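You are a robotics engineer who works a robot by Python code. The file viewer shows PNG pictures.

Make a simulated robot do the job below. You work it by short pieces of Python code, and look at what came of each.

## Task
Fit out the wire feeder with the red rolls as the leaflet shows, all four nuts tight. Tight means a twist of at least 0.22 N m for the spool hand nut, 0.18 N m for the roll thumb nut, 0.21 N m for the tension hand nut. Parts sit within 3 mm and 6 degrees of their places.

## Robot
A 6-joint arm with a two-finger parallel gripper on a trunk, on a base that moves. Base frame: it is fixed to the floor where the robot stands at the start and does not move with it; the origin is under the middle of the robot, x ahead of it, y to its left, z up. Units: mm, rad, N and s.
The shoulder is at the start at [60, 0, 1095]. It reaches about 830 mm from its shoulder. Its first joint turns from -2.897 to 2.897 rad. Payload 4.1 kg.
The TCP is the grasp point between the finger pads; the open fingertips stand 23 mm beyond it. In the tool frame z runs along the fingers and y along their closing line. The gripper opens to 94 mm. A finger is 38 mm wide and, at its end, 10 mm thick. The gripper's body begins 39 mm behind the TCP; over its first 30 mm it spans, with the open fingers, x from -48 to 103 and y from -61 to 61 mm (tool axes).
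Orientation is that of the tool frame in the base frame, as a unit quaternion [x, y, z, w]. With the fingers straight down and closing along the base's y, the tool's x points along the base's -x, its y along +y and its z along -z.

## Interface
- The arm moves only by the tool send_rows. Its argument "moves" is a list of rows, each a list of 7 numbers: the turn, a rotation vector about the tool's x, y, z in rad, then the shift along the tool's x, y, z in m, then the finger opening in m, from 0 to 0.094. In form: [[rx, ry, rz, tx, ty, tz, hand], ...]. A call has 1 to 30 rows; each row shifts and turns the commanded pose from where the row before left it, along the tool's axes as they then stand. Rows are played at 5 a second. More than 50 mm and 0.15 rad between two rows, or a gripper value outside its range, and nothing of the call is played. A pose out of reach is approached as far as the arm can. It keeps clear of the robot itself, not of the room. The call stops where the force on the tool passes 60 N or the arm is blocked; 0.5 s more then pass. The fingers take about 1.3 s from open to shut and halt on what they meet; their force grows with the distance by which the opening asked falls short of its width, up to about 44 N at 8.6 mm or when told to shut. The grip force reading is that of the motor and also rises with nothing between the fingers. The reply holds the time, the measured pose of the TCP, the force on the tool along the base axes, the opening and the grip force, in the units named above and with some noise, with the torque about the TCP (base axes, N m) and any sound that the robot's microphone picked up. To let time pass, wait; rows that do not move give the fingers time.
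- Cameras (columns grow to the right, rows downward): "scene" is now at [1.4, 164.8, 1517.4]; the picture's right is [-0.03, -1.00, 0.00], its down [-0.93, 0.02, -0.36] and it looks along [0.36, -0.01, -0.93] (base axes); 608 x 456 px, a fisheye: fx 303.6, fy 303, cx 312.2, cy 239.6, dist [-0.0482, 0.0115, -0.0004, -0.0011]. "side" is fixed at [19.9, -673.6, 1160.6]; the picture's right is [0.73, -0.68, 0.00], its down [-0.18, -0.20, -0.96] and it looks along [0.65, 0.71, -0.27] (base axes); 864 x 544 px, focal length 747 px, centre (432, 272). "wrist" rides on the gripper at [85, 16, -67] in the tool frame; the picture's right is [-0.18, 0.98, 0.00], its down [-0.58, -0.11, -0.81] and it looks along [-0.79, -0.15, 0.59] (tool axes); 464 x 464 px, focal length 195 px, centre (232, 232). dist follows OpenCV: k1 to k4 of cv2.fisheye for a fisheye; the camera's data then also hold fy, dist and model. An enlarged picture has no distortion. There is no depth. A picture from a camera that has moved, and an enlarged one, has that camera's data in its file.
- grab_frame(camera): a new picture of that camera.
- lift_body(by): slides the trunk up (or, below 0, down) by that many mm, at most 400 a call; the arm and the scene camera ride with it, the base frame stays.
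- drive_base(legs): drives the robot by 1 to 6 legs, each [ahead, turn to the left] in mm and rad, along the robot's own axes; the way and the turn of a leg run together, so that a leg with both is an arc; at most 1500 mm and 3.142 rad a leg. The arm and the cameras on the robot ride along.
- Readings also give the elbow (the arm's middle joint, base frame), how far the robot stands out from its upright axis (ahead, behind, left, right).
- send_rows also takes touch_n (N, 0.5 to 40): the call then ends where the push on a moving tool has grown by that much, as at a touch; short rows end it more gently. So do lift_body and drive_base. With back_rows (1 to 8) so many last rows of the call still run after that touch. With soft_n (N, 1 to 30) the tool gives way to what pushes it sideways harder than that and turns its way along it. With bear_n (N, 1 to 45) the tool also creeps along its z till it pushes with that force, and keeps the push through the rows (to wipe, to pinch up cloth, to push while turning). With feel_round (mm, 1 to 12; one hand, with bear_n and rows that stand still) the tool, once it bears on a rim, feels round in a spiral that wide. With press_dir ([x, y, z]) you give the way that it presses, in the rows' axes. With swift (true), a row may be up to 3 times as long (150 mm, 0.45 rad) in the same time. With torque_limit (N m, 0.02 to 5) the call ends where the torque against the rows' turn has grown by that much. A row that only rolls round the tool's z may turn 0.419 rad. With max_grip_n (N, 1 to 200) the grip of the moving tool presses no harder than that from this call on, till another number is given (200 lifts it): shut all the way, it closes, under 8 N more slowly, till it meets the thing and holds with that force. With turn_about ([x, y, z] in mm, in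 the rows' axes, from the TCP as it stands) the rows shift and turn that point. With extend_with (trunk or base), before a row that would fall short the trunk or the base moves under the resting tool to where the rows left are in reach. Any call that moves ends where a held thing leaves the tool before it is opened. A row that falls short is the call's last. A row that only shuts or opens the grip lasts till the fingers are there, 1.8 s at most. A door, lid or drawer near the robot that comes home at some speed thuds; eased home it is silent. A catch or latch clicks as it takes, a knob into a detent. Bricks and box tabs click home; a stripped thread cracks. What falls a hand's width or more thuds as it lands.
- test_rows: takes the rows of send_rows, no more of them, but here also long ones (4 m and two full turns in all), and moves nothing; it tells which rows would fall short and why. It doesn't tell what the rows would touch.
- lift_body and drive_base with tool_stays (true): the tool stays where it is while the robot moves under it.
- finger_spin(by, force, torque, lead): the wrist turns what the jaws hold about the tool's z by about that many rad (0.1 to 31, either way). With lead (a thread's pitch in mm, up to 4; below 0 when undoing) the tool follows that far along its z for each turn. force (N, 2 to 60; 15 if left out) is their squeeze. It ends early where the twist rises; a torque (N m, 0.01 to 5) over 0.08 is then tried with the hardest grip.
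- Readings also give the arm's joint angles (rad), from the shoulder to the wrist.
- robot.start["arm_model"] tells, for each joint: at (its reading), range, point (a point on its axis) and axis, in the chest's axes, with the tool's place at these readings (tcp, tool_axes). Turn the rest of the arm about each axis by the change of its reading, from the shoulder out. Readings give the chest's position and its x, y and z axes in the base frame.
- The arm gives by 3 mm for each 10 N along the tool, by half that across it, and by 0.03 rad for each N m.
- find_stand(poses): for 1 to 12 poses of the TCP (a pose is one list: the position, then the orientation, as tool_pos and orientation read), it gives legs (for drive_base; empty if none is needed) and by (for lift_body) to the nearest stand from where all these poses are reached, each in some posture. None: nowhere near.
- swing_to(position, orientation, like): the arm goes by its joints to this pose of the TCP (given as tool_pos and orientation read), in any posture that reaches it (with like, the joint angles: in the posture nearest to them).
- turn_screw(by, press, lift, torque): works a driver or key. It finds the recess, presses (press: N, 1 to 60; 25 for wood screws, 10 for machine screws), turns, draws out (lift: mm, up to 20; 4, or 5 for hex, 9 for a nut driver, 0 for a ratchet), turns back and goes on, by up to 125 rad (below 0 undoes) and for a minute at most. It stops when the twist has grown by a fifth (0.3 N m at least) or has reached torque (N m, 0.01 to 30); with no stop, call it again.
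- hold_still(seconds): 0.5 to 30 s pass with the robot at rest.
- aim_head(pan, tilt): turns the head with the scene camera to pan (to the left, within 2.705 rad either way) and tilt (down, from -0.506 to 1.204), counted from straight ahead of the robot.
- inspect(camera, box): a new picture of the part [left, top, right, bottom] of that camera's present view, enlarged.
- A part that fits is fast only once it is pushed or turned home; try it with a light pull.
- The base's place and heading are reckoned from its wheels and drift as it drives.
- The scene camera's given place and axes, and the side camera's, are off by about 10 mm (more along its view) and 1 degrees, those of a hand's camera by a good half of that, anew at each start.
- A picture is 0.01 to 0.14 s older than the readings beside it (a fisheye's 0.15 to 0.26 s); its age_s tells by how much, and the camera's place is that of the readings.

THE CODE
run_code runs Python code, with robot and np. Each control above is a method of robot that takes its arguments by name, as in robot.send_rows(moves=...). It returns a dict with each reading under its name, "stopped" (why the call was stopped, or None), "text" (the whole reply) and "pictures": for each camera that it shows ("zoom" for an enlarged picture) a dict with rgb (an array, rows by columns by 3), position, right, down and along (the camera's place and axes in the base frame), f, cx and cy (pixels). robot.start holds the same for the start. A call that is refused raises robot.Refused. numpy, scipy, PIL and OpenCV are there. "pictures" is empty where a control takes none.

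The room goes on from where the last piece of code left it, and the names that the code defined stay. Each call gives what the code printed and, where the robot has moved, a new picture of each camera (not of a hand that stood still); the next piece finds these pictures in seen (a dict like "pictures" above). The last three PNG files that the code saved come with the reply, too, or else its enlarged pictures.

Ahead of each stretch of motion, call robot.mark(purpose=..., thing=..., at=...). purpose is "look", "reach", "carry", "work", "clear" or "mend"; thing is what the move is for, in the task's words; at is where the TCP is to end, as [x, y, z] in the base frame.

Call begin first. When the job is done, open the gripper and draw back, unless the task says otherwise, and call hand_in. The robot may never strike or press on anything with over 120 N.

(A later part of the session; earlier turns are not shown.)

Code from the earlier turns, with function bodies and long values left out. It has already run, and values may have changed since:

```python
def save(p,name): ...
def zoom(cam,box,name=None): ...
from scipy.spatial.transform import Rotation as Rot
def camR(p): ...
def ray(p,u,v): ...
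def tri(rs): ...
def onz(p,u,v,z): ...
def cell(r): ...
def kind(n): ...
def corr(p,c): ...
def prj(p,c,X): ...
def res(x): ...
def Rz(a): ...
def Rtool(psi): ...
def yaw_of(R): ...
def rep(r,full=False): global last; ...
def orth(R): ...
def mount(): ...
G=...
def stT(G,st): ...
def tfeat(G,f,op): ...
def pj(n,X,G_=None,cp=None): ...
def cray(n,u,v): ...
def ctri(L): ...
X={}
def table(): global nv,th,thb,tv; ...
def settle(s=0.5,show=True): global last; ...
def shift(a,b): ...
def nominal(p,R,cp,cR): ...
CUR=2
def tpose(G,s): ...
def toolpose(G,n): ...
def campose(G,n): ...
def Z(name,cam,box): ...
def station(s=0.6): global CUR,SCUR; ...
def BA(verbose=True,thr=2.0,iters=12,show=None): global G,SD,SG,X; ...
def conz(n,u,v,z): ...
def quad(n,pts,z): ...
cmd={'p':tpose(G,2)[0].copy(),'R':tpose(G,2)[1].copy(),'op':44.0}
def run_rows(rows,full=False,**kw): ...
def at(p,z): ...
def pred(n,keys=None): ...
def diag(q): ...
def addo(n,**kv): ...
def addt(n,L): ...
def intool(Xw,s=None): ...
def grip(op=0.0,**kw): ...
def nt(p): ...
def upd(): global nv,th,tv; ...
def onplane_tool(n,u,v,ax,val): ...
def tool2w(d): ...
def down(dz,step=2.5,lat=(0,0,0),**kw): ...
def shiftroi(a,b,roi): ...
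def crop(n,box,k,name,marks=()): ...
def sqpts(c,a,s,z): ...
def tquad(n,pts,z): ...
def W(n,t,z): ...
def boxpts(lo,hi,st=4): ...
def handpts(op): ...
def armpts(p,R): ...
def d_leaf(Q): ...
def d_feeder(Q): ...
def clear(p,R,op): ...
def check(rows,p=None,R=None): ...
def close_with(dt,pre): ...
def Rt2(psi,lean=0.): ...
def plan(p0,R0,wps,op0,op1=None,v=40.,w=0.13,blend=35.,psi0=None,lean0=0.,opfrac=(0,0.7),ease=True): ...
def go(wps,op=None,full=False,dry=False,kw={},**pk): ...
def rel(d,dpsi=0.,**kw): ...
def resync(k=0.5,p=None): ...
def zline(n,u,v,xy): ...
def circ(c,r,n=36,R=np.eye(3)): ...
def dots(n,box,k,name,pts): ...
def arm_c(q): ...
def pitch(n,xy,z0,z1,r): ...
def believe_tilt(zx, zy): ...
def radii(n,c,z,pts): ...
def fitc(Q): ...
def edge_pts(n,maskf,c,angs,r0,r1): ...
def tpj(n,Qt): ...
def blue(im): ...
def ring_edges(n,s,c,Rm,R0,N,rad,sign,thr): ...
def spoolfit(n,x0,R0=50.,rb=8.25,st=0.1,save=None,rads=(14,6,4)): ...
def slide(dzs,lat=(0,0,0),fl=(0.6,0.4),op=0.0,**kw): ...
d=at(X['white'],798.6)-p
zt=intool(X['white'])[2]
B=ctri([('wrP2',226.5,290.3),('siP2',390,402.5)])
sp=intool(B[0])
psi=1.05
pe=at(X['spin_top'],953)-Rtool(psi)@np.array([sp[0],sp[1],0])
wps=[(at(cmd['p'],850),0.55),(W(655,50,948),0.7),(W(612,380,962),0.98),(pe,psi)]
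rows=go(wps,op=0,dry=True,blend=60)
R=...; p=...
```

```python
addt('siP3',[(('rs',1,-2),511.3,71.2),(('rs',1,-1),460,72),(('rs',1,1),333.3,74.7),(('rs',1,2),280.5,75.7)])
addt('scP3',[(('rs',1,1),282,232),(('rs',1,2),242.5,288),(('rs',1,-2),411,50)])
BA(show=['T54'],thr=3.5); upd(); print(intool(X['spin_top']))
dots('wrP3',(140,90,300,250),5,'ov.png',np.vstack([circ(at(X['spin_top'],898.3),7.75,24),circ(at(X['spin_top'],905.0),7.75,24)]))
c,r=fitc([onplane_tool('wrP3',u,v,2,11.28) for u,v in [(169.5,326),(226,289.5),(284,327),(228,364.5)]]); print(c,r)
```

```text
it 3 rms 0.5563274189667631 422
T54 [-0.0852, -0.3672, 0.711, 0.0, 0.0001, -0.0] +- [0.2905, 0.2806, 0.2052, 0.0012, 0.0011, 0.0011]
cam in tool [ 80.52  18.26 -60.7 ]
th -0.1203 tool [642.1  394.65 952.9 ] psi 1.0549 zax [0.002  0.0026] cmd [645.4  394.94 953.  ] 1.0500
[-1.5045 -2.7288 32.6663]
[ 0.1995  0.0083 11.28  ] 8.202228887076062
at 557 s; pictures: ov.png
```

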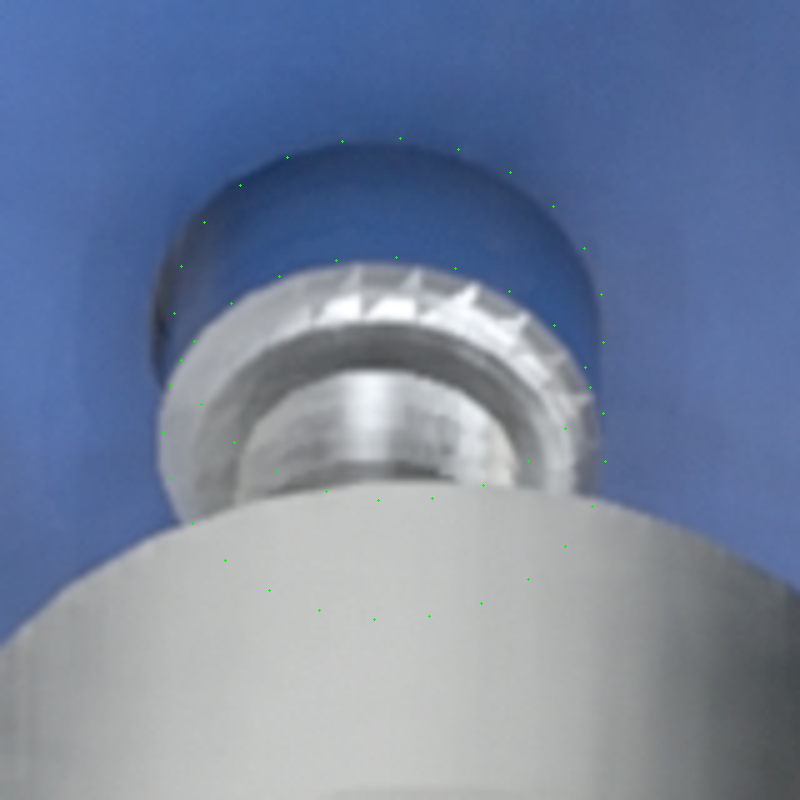

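```python
d=tool2w([-1.8,-2.85,0]); d[2]=0
r=slide([1.5,2.5,3,4,4,3.5,2.5,2,1.5,1.5,1.5,1.5,1.5,1.2,1.2,1.2],lat=d,fl=(0.35,0.4,0.25),touch_n=4)
station()
Z('siP4','side',[228,190,318,247]); Z('wrP4','wrist',[170,150,290,270])
print(intool(X['spin_top']))
```

```text
t 560.5 pos [643.7, 393.5, 921.0] psi 1.0544 zax [0.0025, 0.0037] F [-1.2, -0.4, 0.4] T [-0.04, -0.01, -0.04] op 31.0 16.6 stopped stopped in row 16: the force on the tool changed by as much as was asked; the commanded pose now lies on the row's line, as far along as the tool got
time: 560.5
tool_pos: [643.7, 393.5, 921.0]
orientation: [-0.503, 0.864, 0.001, 0.002]
wrist_force: [-1.2, -0.4, 0.4]
ft_torque: [-0.04, -0.01, -0.04]
opening: 31.0
grip_force: 16.6
joint angles: [-0.848, 0.728, 0.0, 1.314, 0.002, 1.098, -0.328]
elbow: [406.7, 183.9, 1219.7]
joints allow a turn about the tool's z of: [3.316, -2.618]
trunk travel left (down, up): [-440.0, 150.0]
robot x, y, heading: [169.7, 34.0, -0.126]
stands out: [479.0, 259.0, 468.0, 268.0]
chest position: [170.3, 34.8, 1009.8]
chest axes: [[0.9923, -0.1236, 0.0], [0.1236, 0.9923, -0.0001], [0.0, 0.0001, 1.0]]
head pan, tilt: [-0.024, 1.201]
stopped in row 16: the force on the tool changed by as much as was asked; the commanded pose now lies on the row's line, as far along as the tool got
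t 561.1 pos [643.7, 393.5, 921.0] psi 1.0544 zax [0.0025, 0.0037] F [-0.6, 0.7, -0.3] T [0.0, -0.04, -0.03] op 31.0 17.0 stopped None
station 55 [643.81 394.04 921.34] psi 1.0533 [0.0011 0.0033] chest [170.4, 34.8, 1009.9]
[0.723  0.1037 1.0939]
at 561 s; pictures: scene, wrist, side, siP4.png, wrP4.png
```

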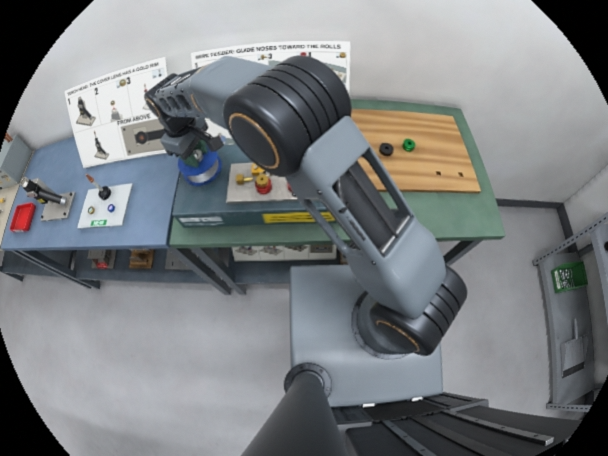

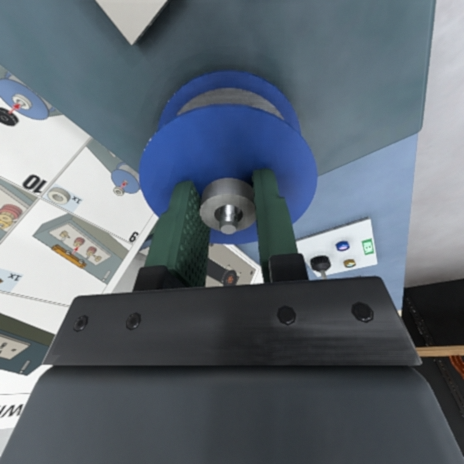

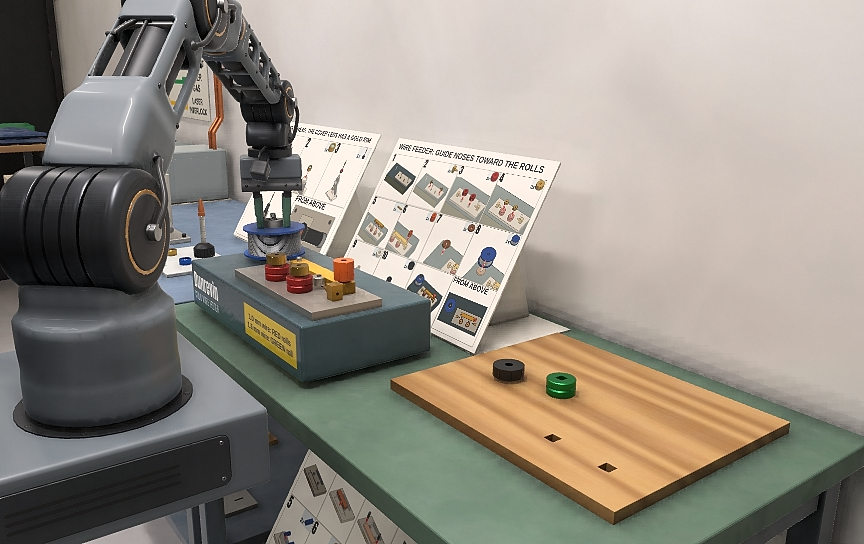

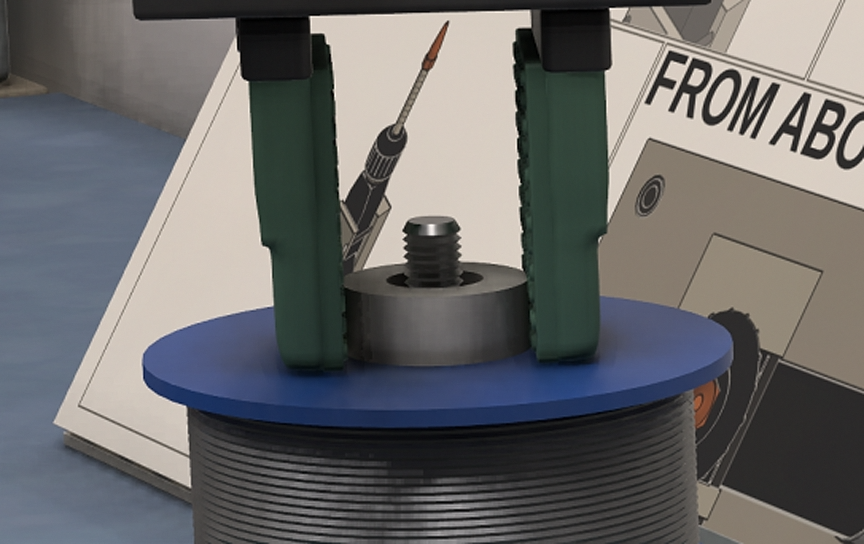

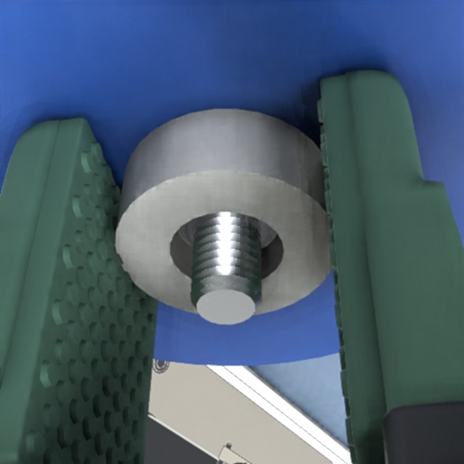

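```python
Z('siP4b','side',[205,150,349,270]); pred('siP4b',['spin_top'])
Z('wrL','wrist',[0,60,100,200]); Z('siL','side',[385,235,500,345])
```

```text
siP4b spin_top (413.4,286.9); ('rs', 1, -2) (523.3,159.3); ('rs', 1, -1) (472.3,160.6); ('rs', 1, 1) (346.8,163.8); ('rs', 1, 2) (294.6,165.1); ('fs', 1, 1) (321.7,200.7); ('fs', -1, 1) (321.2,191.5); ('pc', 1, -1) (464.6,354.5); ('pc', 1, 1) (371.6,358.1); ('pc', -1, -1) (459.6,333.4); ('pc', -1, 1) (369.2,336.7)
at 561 s; pictures: siP4b.png, wrL.png, siL.png
```

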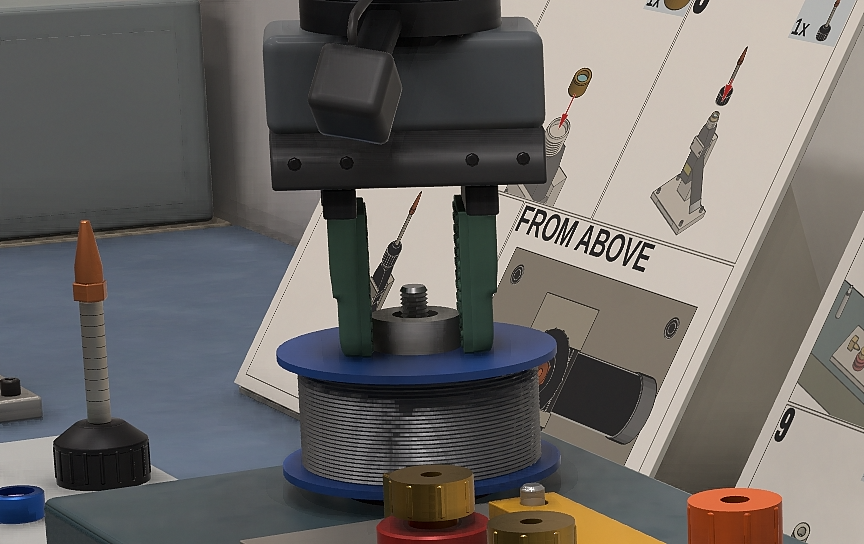

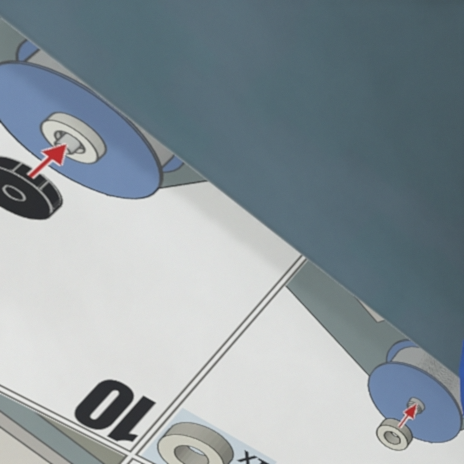

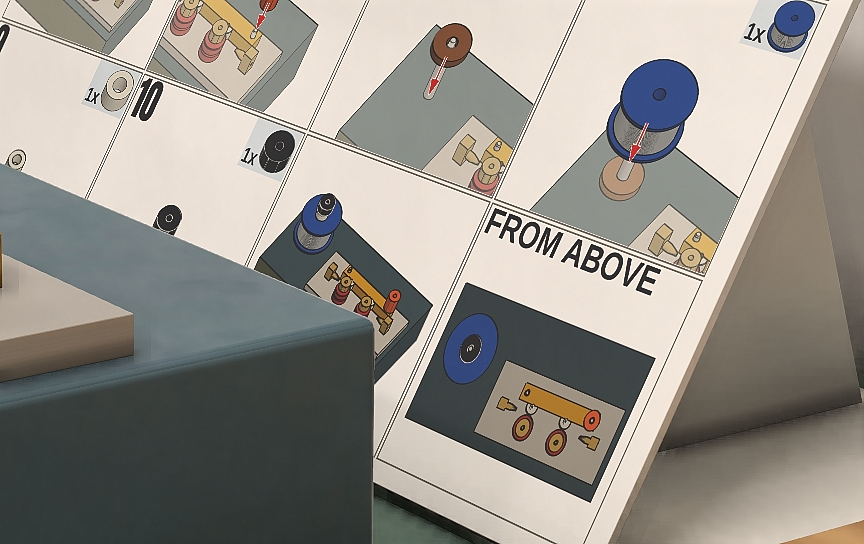

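```python
addt('siP4b',[(('rs',1,-2),523,158.3),(('rs',1,-1),472,159.7),(('rs',1,1),346.5,162.7),(('rs',1,2),294.3,164)])
addo('wrP4',spin_top=(225.5,307))
BA(show=['T55'],thr=3.5); upd()
resync(0.5); cmd['op']=42
psi=0.55; pg=at(X['black'],800.5)
wps=[(at(cmd['p'],968),1.04),(W(660,90,950),0.68),(at(pg,872),0.55),(at(pg,826),0.55)]
rows=go(wps,op=56,dry=True,blend=45)
p=cmd['p'].copy();R=cmd['R'].copy()
for r_ in rows:
    p=p+R@np.array(r_[3:6])*1000; R=R@Rot.from_rotvec(r_[:3]).as_matrix(); print(nt(p+R@np.array([0,0,23.])).round(0),end=' ')
```

```text
it 3 rms 0.5543505394346677 427
T55 [-0.3304, -0.4033, 0.3735, -0.0001, 0.0001, 0.0] +- [0.3081, 0.3477, 0.2166, 0.0012, 0.0011, 0.0012]
cam in tool [ 80.53  18.26 -60.7 ]
th -0.1203 tool [645.36 394.83 921.71] psi 1.0556 zax [0.0009 0.0032] cmd [648.77 395.1  918.9 ] 1.0500
17 {'body': (88.1, 16), 'box': (76.6, 16), 'cam': (134.3, 0), 'fing': (59.4, 0), 'flange': (107.2, 16), 'joint': (116.7, 16), 'link': (95.9, 16)}
every row is in reach
[593. 469. 912.] [595. 460. 938.] [601. 423. 943.] [608. 385. 941.] [615. 347. 939.] [622. 309. 937.] [628. 271. 936.] [635. 233. 934.] [642. 195. 932.] [648. 157. 930.] [655. 119. 928.] [663.  83. 917.] [672.  52. 896.] [682.  23. 873.] [689.  -2. 844.] [691.  -7. 817.] [691.  -7. 803.]
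at 561 s; pictures: scene, wrist, side
```

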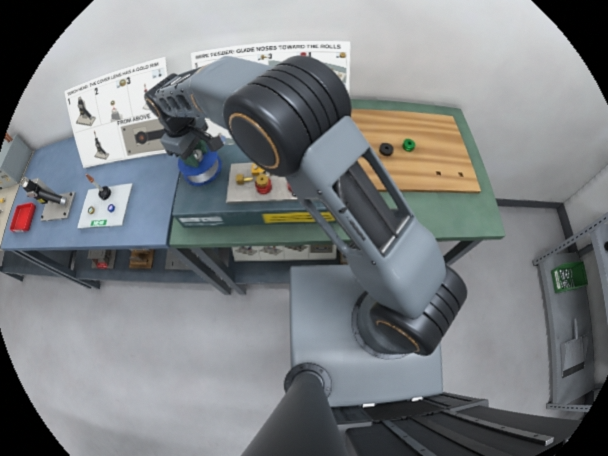

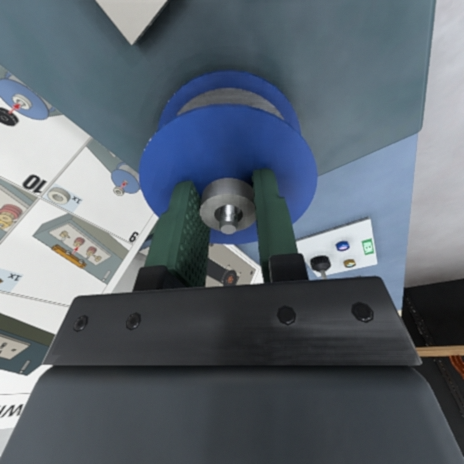

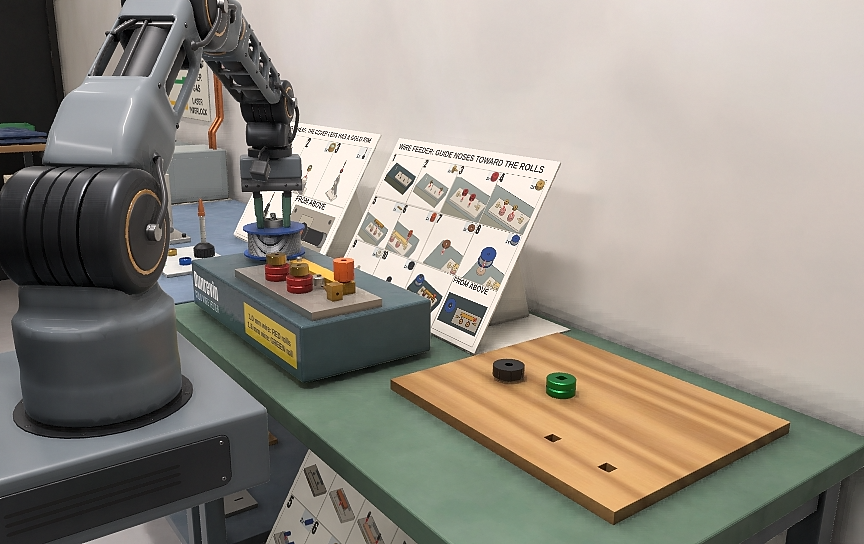

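```python
robot.mark(purpose='clear',thing='white spacer',at=[643,394,960])
grip(42,max_grip_n=200)
robot.mark(purpose='reach',thing='spool hand nut',at=[682,-91,801])
go(wps,op=56,blend=45)
station()
Z('siN1','side',[450,270,594,390]); Z('wrN1','wrist',[150,80,320,250]); Z('siP5','side',[228,190,318,247])
for n in ['siN1','wrN1']: pred(n,['green','black'])
print(intool(X['black']))
```

```text
t 562.2 pos [643.6, 393.0, 920.3] psi 1.0544 zax [0.0007, 0.0027] F [0.1, 0.1, -0.4] T [-0.02, 0.01, 0.02] op 42.1 0.1 stopped None
time: 562.2
tool_pos: [643.6, 393.0, 920.3]
orientation: [-0.503, 0.864, 0.001, 0.001]
wrist_force: [0.1, 0.1, -0.4]
mean force: [-0.08, -0.15, 0.02]
ft_torque: [-0.02, 0.01, 0.02]
opening: 42.1
grip_force: 0.1
joint angles: [-0.848, 0.726, 0.0, 1.316, 0.002, 1.096, -0.328]
elbow: [406.7, 183.9, 1219.7]
joints allow a turn about the tool's z of: [3.316, -2.618]
trunk travel left (down, up): [-440.0, 150.0]
robot x, y, heading: [169.7, 34.0, -0.126]
stands out: [479.0, 259.0, 467.0, 268.0]
chest position: [170.4, 34.8, 1009.9]
chest axes: [[0.9923, -0.1235, 0.0], [0.1235, 0.9923, -0.0002], [0.0, 0.0002, 1.0]]
head pan, tilt: [-0.024, 1.201]
t 566.1 pos [680.8, -91.5, 826.7] psi 0.5467 zax [0.0019, 0.0005] F [0.4, -0.3, 0.1] T [0.01, -0.02, -0.01] op 55.7 0.0 stopped None
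t 566.7 pos [680.7, -91.5, 826.4] psi 0.5467 zax [0.0044, -0.0008] F [0.2, 0.8, 0.0] T [0.02, 0.0, 0.01] op 55.7 0.0 stopped None
station 56 [681.37 -91.69 826.38] psi 0.5475 [ 0.0035 -0.0008] chest [170.4, 34.7, 1009.9]
siN1 green (611.2,489.4); black (372.4,428.5); ('rs', 1, -2) (513.1,189.8); ('rs', 1, -1) (445.8,183.7); ('rs', 1, 1) (285.0,169.0); ('rs', 1, 2) (220.0,163.1); ('fs', 1, -1) (532.7,227.4); ('fs', -1, -1) (541.9,204.4); ('pc', 1, -1) (465.6,427.4); ('pc', 1, 1) (257.8,404.7); ('pc', -1, -1) (485.0,378.0); ('pc', -1, 1) (284.4,356.8); ('led',) (562.6,74.0)
wrN1 black (216.2,296.1)
[-0.6926 -0.2135 34.3826]
at 567 s; pictures: scene, wrist, side, siN1.png, wrN1.png, siP5.png
```

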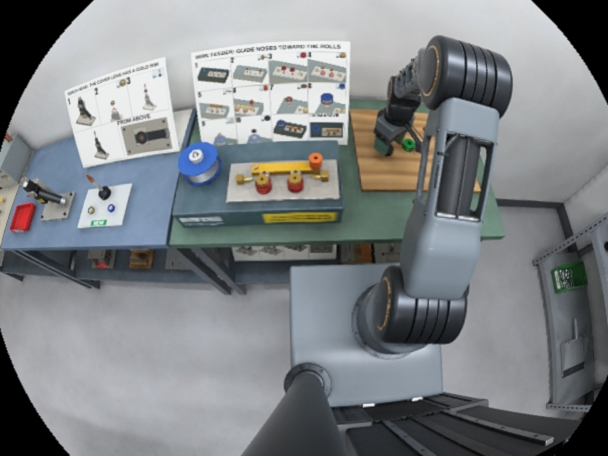

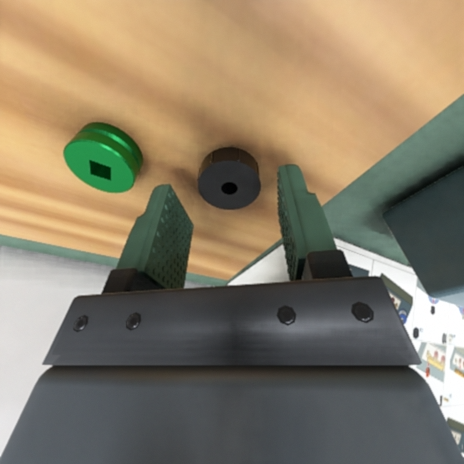

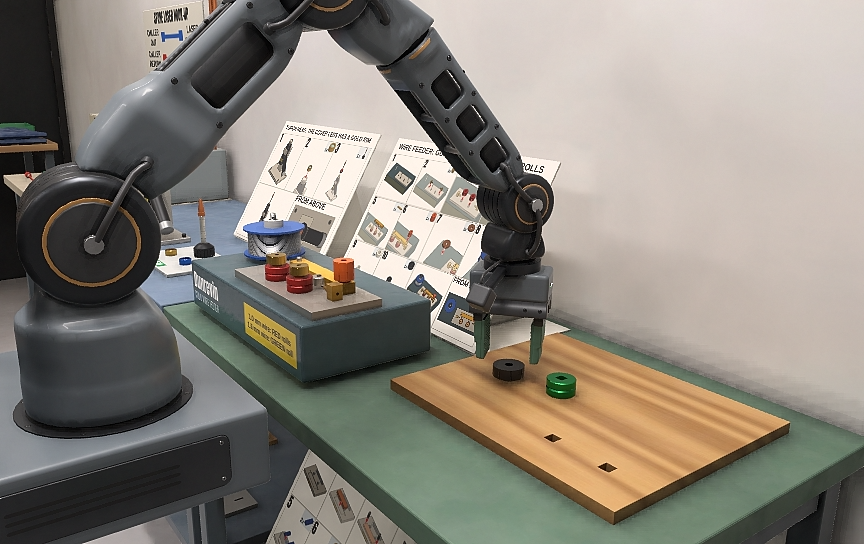

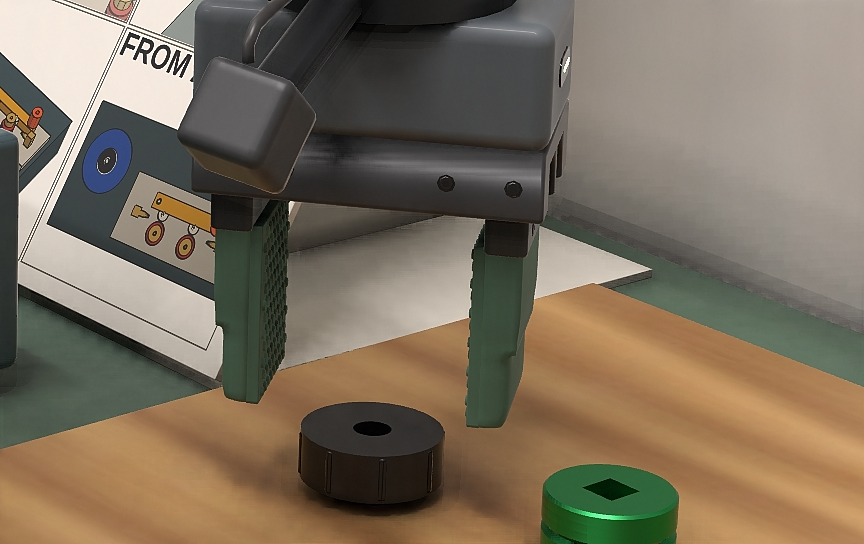

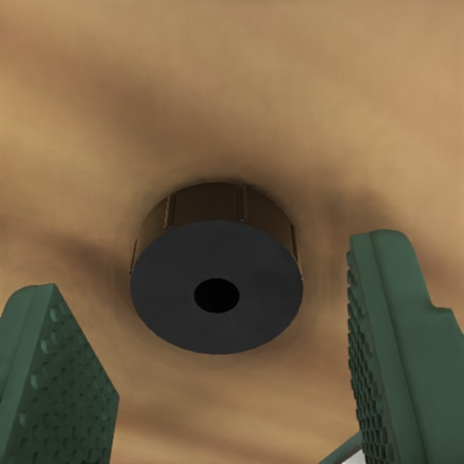

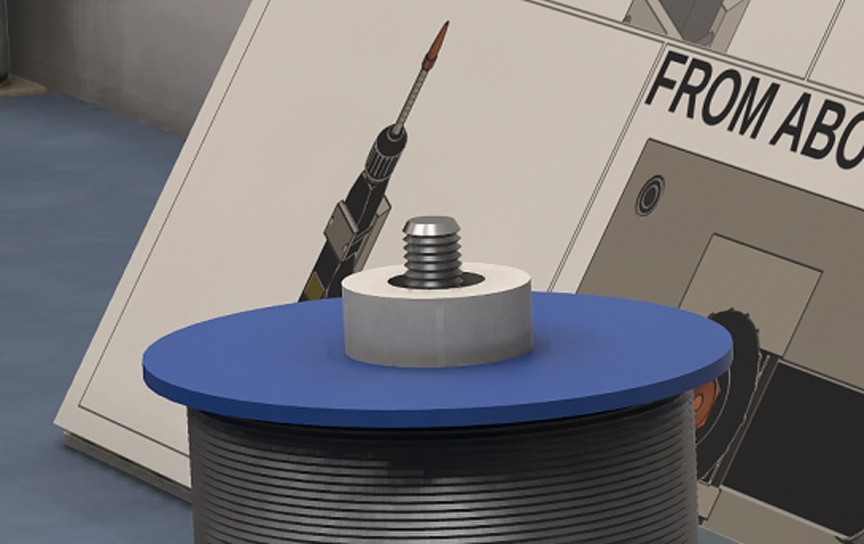

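```python
addo('wrN1',black=(216.8,296.2)); addo('siN1',black=(372.3,428.3),green=diag([(611,478.5),(639.5,487.5),(612,501),(584,490.5)]))
addt('siN1',[(('rs',1,-2),513.2,189.2),(('rs',1,-1),446,183.3)])
BA(show=['T56'],thr=3.5); upd(); print(intool(X['black']),X['black'])
p,R=tpose(G,CUR)
d=at(X['black'],800.8)-p; print(d)
go([(cmd['p']+d*[1,1,0.45],0.55),(cmd['p']+d,0.55)],v=8,blend=4,op=48)
grip(0.0)
station()
Z('siN2','side',[450,290,594,410]); Z('wrN2','wrist',[170,150,290,270])
for n in ['siN2','wrN2']: pred(n,['green','black'])
print(intool(X['black']))
```

```text
it 3 rms 0.5516909786871415 432
T56 [-0.085, -0.1176, 0.1574, -0.0001, -0.0, -0.0] +- [0.3493, 0.287, 0.248, 0.0012, 0.0012, 0.0012]
cam in tool [ 80.53  18.26 -60.7 ]
th -0.1203 tool [684.28 -90.53 826.54] psi 0.5498 zax [ 0.0035 -0.001 ] cmd [685.21 -90.24 826.  ] 0.5500
[-0.8511 -0.1324 34.526 ] [685.1996 -90.2285 792.0129]
[  0.9164   0.2988 -25.7363]
t 568.1 pos [682.0, -92.3, 801.8] psi 0.5467 zax [0.0025, -0.0014] F [0.1, -1.0, -0.1] T [0.01, 0.01, -0.03] op 48.8 0.0 stopped None
t 569.1 pos [682.1, -92.3, 801.9] psi 0.5467 zax [0.0044, -0.0008] F [0.3, -0.6, -0.1] T [0.0, -0.02, 0.03] op 37.9 44.2 stopped None
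t 569.7 pos [682.1, -92.3, 801.9] psi 0.5467 zax [0.0044, -0.0008] F [0.9, 0.3, 0.5] T [-0.02, 0.01, 0.01] op 37.9 44.3 stopped None
station 57 [682.83 -92.55 801.64] psi 0.5474 [ 0.0039 -0.0014] chest [170.4, 34.7, 1009.9]
siN2 green (611.2,398.6); black (372.3,337.8); ('rs', 1, -2) (514.6,187.4); ('rs', 1, -1) (447.8,180.9); ('rs', 1, 1) (288.2,165.4); ('rs', 1, 2) (223.6,159.1); ('fs', 1, -1) (501.1,219.7); ('fs', -1, -1) (510.9,195.2); ('pc', 1, -1) (435.1,416.8); ('pc', 1, 1) (292.8,400.4); ('pc', -1, -1) (455.5,364.9); ('pc', -1, 1) (318.0,349.7); ('led',) (563.6,71.6)
wrN2 black (235.4,260.5)
[0.0195 1.2552 9.6206]
at 570 s; pictures: scene, wrist, side, siN2.png, wrN2.png
```

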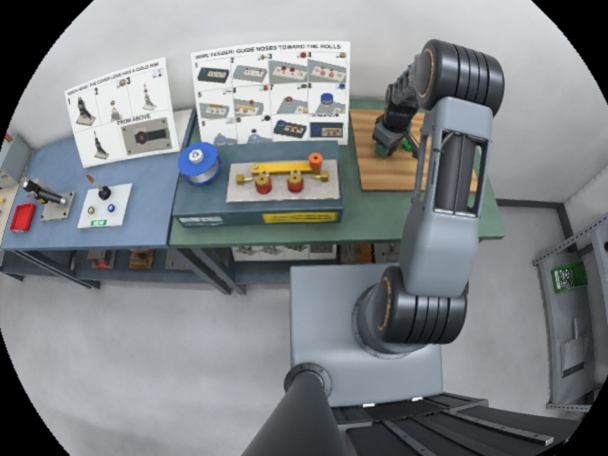

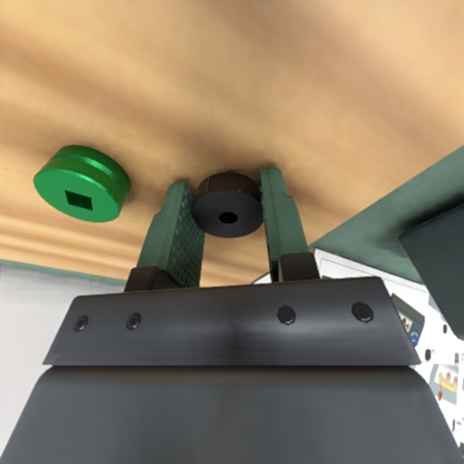

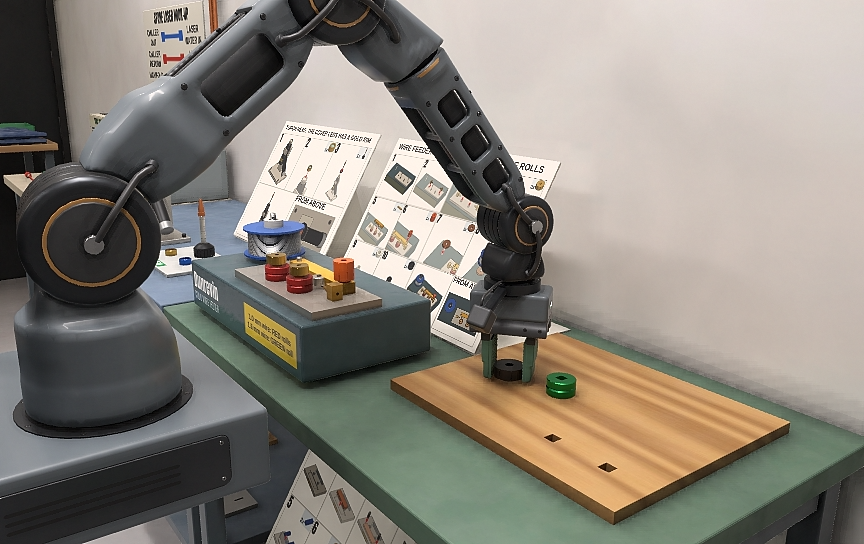

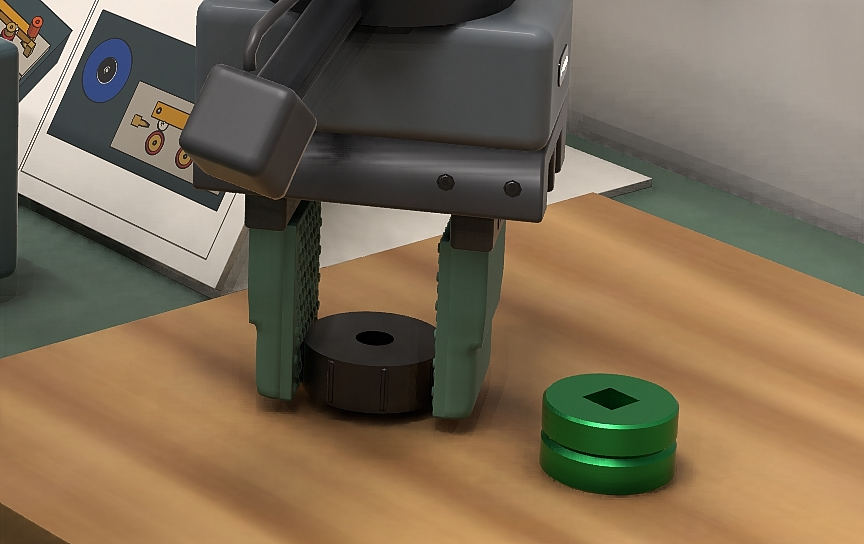

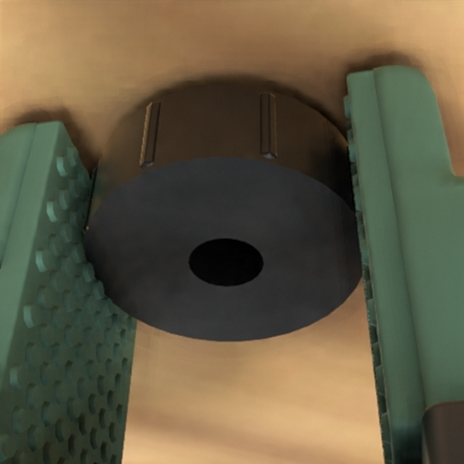

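```python
addt('siN2',[(('rs',1,-2),512.7,188.5),(('rs',1,-1),445.8,182)])
BA(show=['T57'],thr=3.5); upd()
zt=intool(X['black'])[2]
c,r=fitc([onplane_tool('wrN2',u,v,2,zt) for u,v in [(189,261.5),(226,238.3),(263.7,263),(227,286.3)]]); print(c,r)
B=ctri([('wrN2',226.4,263),('siN2',374.3,338)]); print(B,intool(B[0]))
nutc=c.copy(); psi=1.05
cmd['p']=tpose(G,CUR)[0].copy(); believe_tilt(0.001,-0.001)
pe=at(X['spin_top'],957)-Rtool(psi)@np.array([nutc[0],nutc[1],0])+[0.7,0,0]
wps=[(at(cmd['p'],868),0.55),(W(662,95,955),0.7),(W(612,380,966),0.98),(pe,psi)]
rows=go(wps,op=0,dry=True,blend=60)
p=cmd['p'].copy();R=cmd['R'].copy()
for r_ in rows:
    p=p+R@np.array(r_[3:6])*1000; R=R@Rot.from_rotvec(r_[:3]).as_matrix(); print(nt(p+R@np.array([0,0,28.])).round(0),end=' ')
robot.mark(purpose='carry',thing='spool hand nut',at=[643,394,945])
go(wps,op=0,blend=60)
station()
Z('siN3','side',[205,150,349,270]); Z('wrN3','wrist',[170,130,290,250]); Z('scN3','scene',[165,125,215,175])
for n in ['siN3','wrN3','scN3']: pred(n,['spin_top'])
print(intool(X['spin_top']))
```

```text
it 3 rms 0.5504672808720069 434
T57 [-0.3541, 0.277, -0.2828, -0.0, -0.0001, -0.0] +- [0.5396, 0.4542, 0.3044, 0.0012, 0.0012, 0.0012]
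cam in tool [ 80.53  18.25 -60.7 ]
th -0.1203 tool [685.45 -90.98 801.35] psi 0.5497 zax [ 0.004  -0.0014] cmd [686.12 -89.95 800.26] 0.5500
[-0.0051 -0.0644  9.331 ] 5.30946565631673
(array([685.0277, -91.1642, 792.3334]), [np.float64(0.06834180365465198), np.float64(0.06834180365462152)]) [0.4758 0.0925 9.0198]
17 {'body': (83.5, 0), 'box': (71.6, 0), 'cam': (156.3, 0), 'fing': (74.1, 5), 'flange': (101.1, 0), 'joint': (109.5, 0), 'link': (90.2, 0)}
every row is in reach
[691.  -8. 787.] [691.  -7. 815.] [687.   8. 849.] [679.  34. 876.] [671.  63. 899.] [663.  95. 917.] [656. 131. 927.] [649. 168. 930.] [643. 205. 931.] [636. 243. 933.] [630. 280. 934.] [623. 317. 936.] [616. 354. 936.] [609. 392. 936.] [602. 429. 933.] [597. 456. 930.] [594. 469. 929.] t 573.6 pos [645.1, 394.7, 956.4] psi 1.0472 zax [0.0003, -0.0045] F [-0.3, -0.6, 0.3] T [0.03, 0.0, -0.01] op 37.9 44.4 stopped None
t 574.2 pos [645.1, 394.8, 956.0] psi 1.0472 zax [0.0003, -0.0045] F [-0.1, -0.7, -0.2] T [0.03, 0.01, 0.01] op 37.9 44.4 stopped None
station 58 [645.62 394.62 956.06] psi 1.0472 [-0.0003 -0.0055] chest [170.4, 34.8, 1009.9]
siN3 spin_top (413.4,286.8); ('rs', 1, -2) (521.9,59.4); ('rs', 1, -1) (470.5,60.5); ('rs', 1, 1) (344.3,63.1); ('rs', 1, 2) (291.7,64.2); ('pc', 1, -1) (473.5,257.8); ('pc', 1, 1) (360.1,261.6); ('pc', -1, -1) (468.9,240.1); ('pc', -1, 1) (358.8,243.7)
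wrN3 spin_top (235.7,206.6)
scN3 spin_top (365.1,347.6); ('rs', 1, -2) (399.5,23.9); ('rs', 1, -1) (362.5,75.3); ('rs', 1, 1) (268.9,205.3); ('rs', 1, 2) (228.9,260.9); ('fs', 1, 1) (211.4,270.9); ('fs', -1, 1) (140.6,247.2); ('pc', 1, -1) (440.2,275.6); ('pc', 1, 1) (365.8,386.1); ('pc', -1, -1) (320.6,236.2); ('pc', -1, 1) (244.0,344.8)
[ 1.8558  1.4144 35.8308]
at 574 s; pictures: scene, wrist, side, siN3.png, wrN3.png, scN3.png
```

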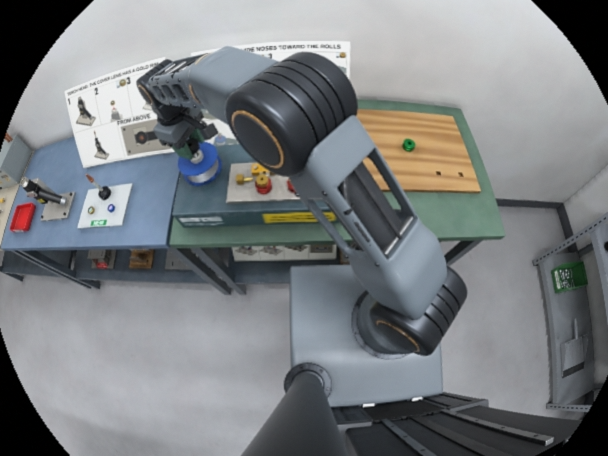

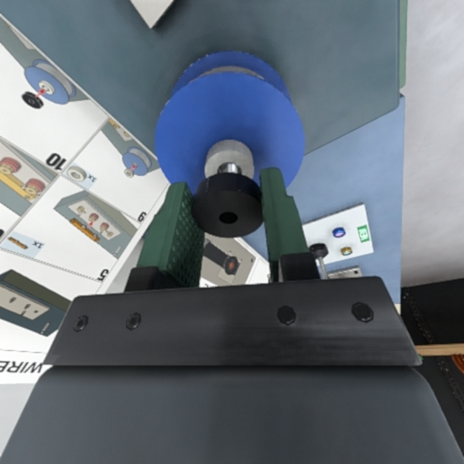

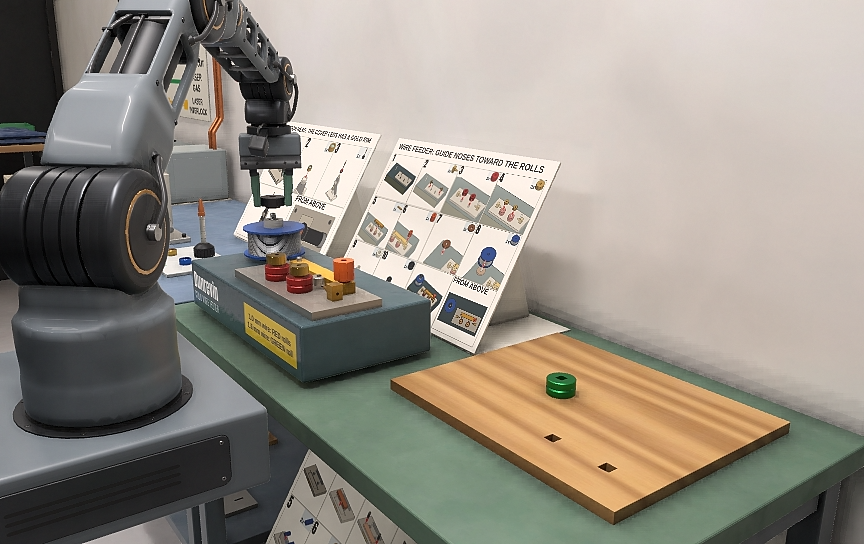

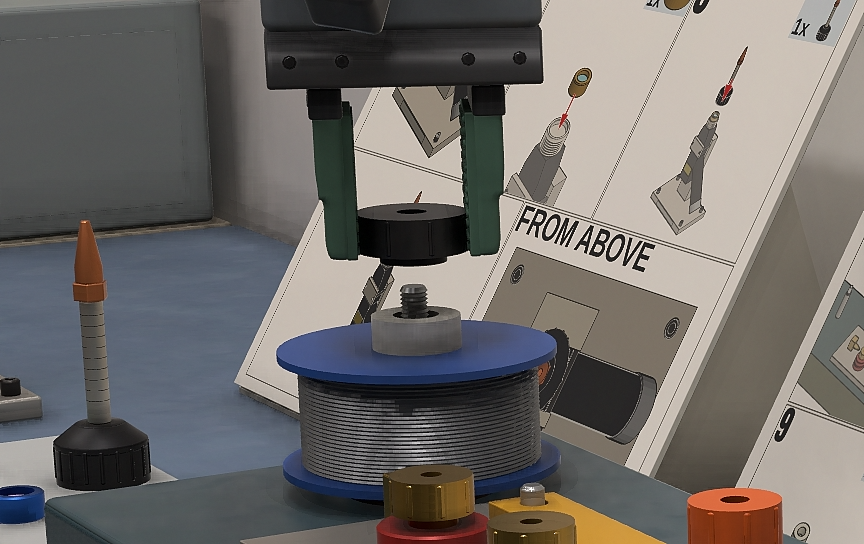

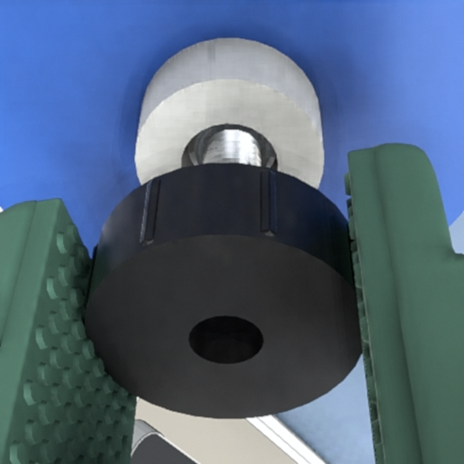

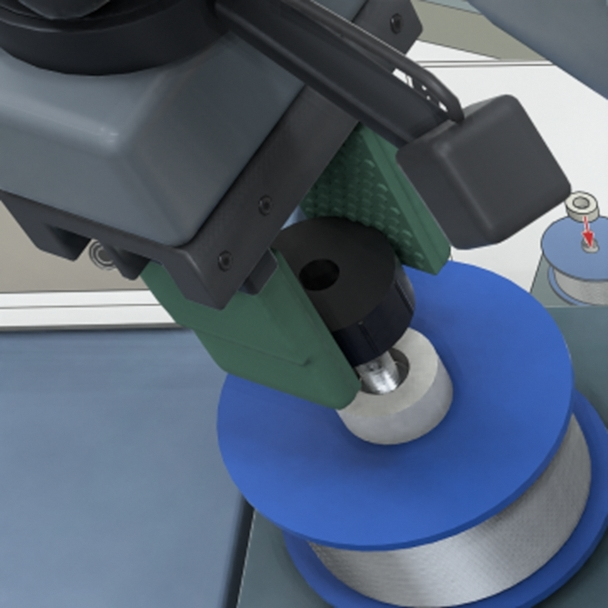

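```python
addt('siN3',[(('rs',1,-2),519.8,58.3),(('rs',1,-1),468.2,59.3),(('rs',1,1),342,61.5),(('rs',1,2),289.3,62.5)])
addt('scN3',[(('rs',1,1),265.5,205),(('rs',1,2),225.5,260.5),(('rs',1,-2),396,23.5)])
BA(show=['T58'],thr=3.5); upd(); print(intool(X['spin_top']))
c,r=fitc([onplane_tool('wrN3',u,v,2,9.2) for u,v in [(189,338.7),(226,315.5),(263.7,340.3),(227,363.5)]]); print(c,r)
B=ctri([('wrN3',226.4,340.2),('siN3',411.3,211.7),('scN3',319,274.5)]); print(B,intool(B[0]))
dots('wrN3',(120,20,340,220),4,'ov.png',np.vstack([circ(at(X['spin_top'],910.5),15.8,36),circ(at(X['spin_top'],910.5),8.2,24),circ(at(X['spin_top'],910.5),5,16)]))
```

```text
it 3 rms 0.5481220576455438 441
T58 [-0.3592, 0.5493, 0.4815, 0.0, 0.0002, 0.0001] +- [0.2658, 0.2575, 0.1977, 0.0012, 0.0011, 0.0011]
cam in tool [ 80.52  18.25 -60.69]
th -0.1203 tool [647.06 396.41 956.55] psi 1.0496 zax [-0.0005 -0.0054] cmd [645.96 394.76 957.  ] 1.0500
[ 2.1852  0.7465 36.338 ]
[ 0.1629 -0.0269  9.2   ] 5.297906163539885
(array([646.9296, 396.1816, 947.3866]), [np.float64(0.040261971372062555), np.float64(0.12488002613637768), np.float64(0.11870677659620486)]) [0.2131 0.0203 9.1603]
at 574 s; pictures: ov.png
```

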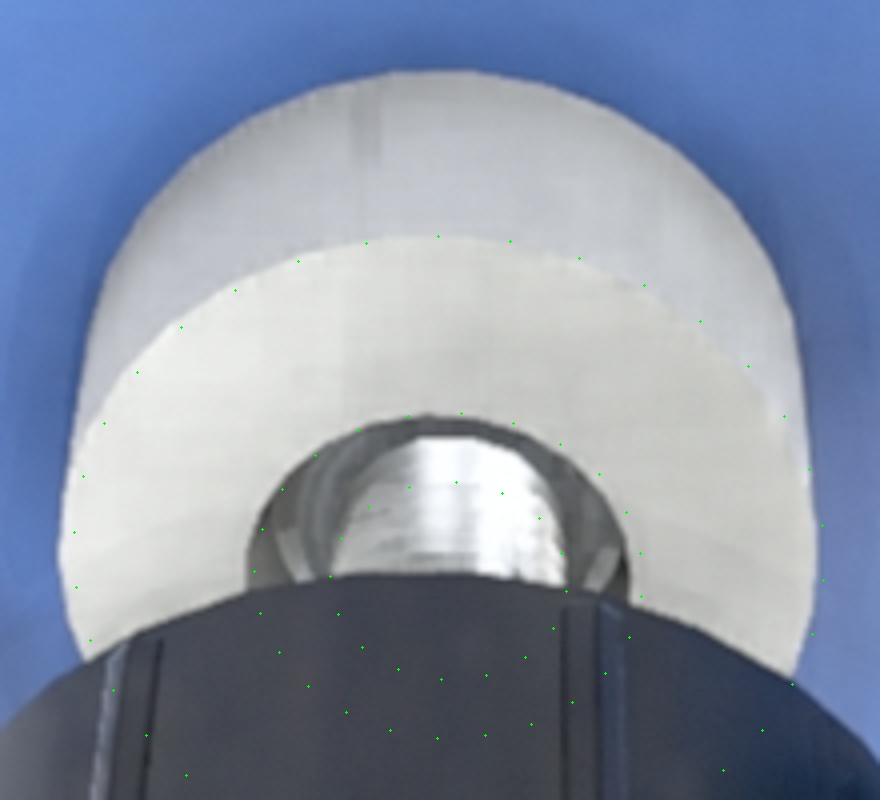

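```python
believe_tilt(0.0,-0.004)
d=np.array([-1.76,-1.54,-6.3])
go([(cmd['p']+d,1.05)],v=2.5,ease=False)
station()
Z('siN4','side',[205,150,349,270]); Z('wrN4','wrist',[170,130,290,250]); Z('scN4','scene',[165,125,215,175])
for n in ['siN4','wrN4','scN4']: pred(n,['spin_top'])
print(intool(X['spin_top']))
```

```text
t 575.2 pos [642.5, 391.9, 949.9] psi 1.0472 zax [-0.0003, 0.0045] F [-0.3, -0.6, -0.2] T [0.0, 0.0, -0.01] op 37.9 44.2 stopped None
t 575.8 pos [642.4, 392.0, 949.8] psi 1.0472 zax [-0.001, 0.0017] F [0.3, 0.0, -0.9] T [0.0, 0.02, 0.02] op 37.9 44.1 stopped None
station 59 [643.34 392.97 949.82] psi 1.0464 [-0.0005  0.0025] chest [170.4, 34.8, 1009.9]
siN4 spin_top (413.4,286.8); ('rs', 1, -2) (520.1,79.2); ('rs', 1, -1) (468.6,80.1); ('rs', 1, 1) (342.2,82.4); ('rs', 1, 2) (289.6,83.3); ('pc', 1, -1) (470.7,276.9); ('pc', 1, 1) (357.3,280.3); ('pc', -1, -1) (466.3,257.9); ('pc', -1, 1) (356.0,261.2)
wrN4 spin_top (229.8,244.9)
scN4 spin_top (365.4,347.6); ('rs', 1, -2) (417.9,51.2); ('rs', 1, -1) (381.3,102.2); ('rs', 1, 1) (288.7,231.1); ('rs', 1, 2) (249.1,286.2); ('fs', 1, 1) (230.5,295.0); ('fs', -1, 1) (160.0,271.0); ('pc', 1, -1) (454.2,298.0); ('pc', 1, 1) (380.4,407.7); ('pc', -1, -1) (335.1,258.0); ('pc', -1, 1) (259.2,365.9)
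[-0.4499  0.0562 29.6022]
at 576 s; pictures: scene, wrist, side, siN4.png, wrN4.png, scN4.png
```

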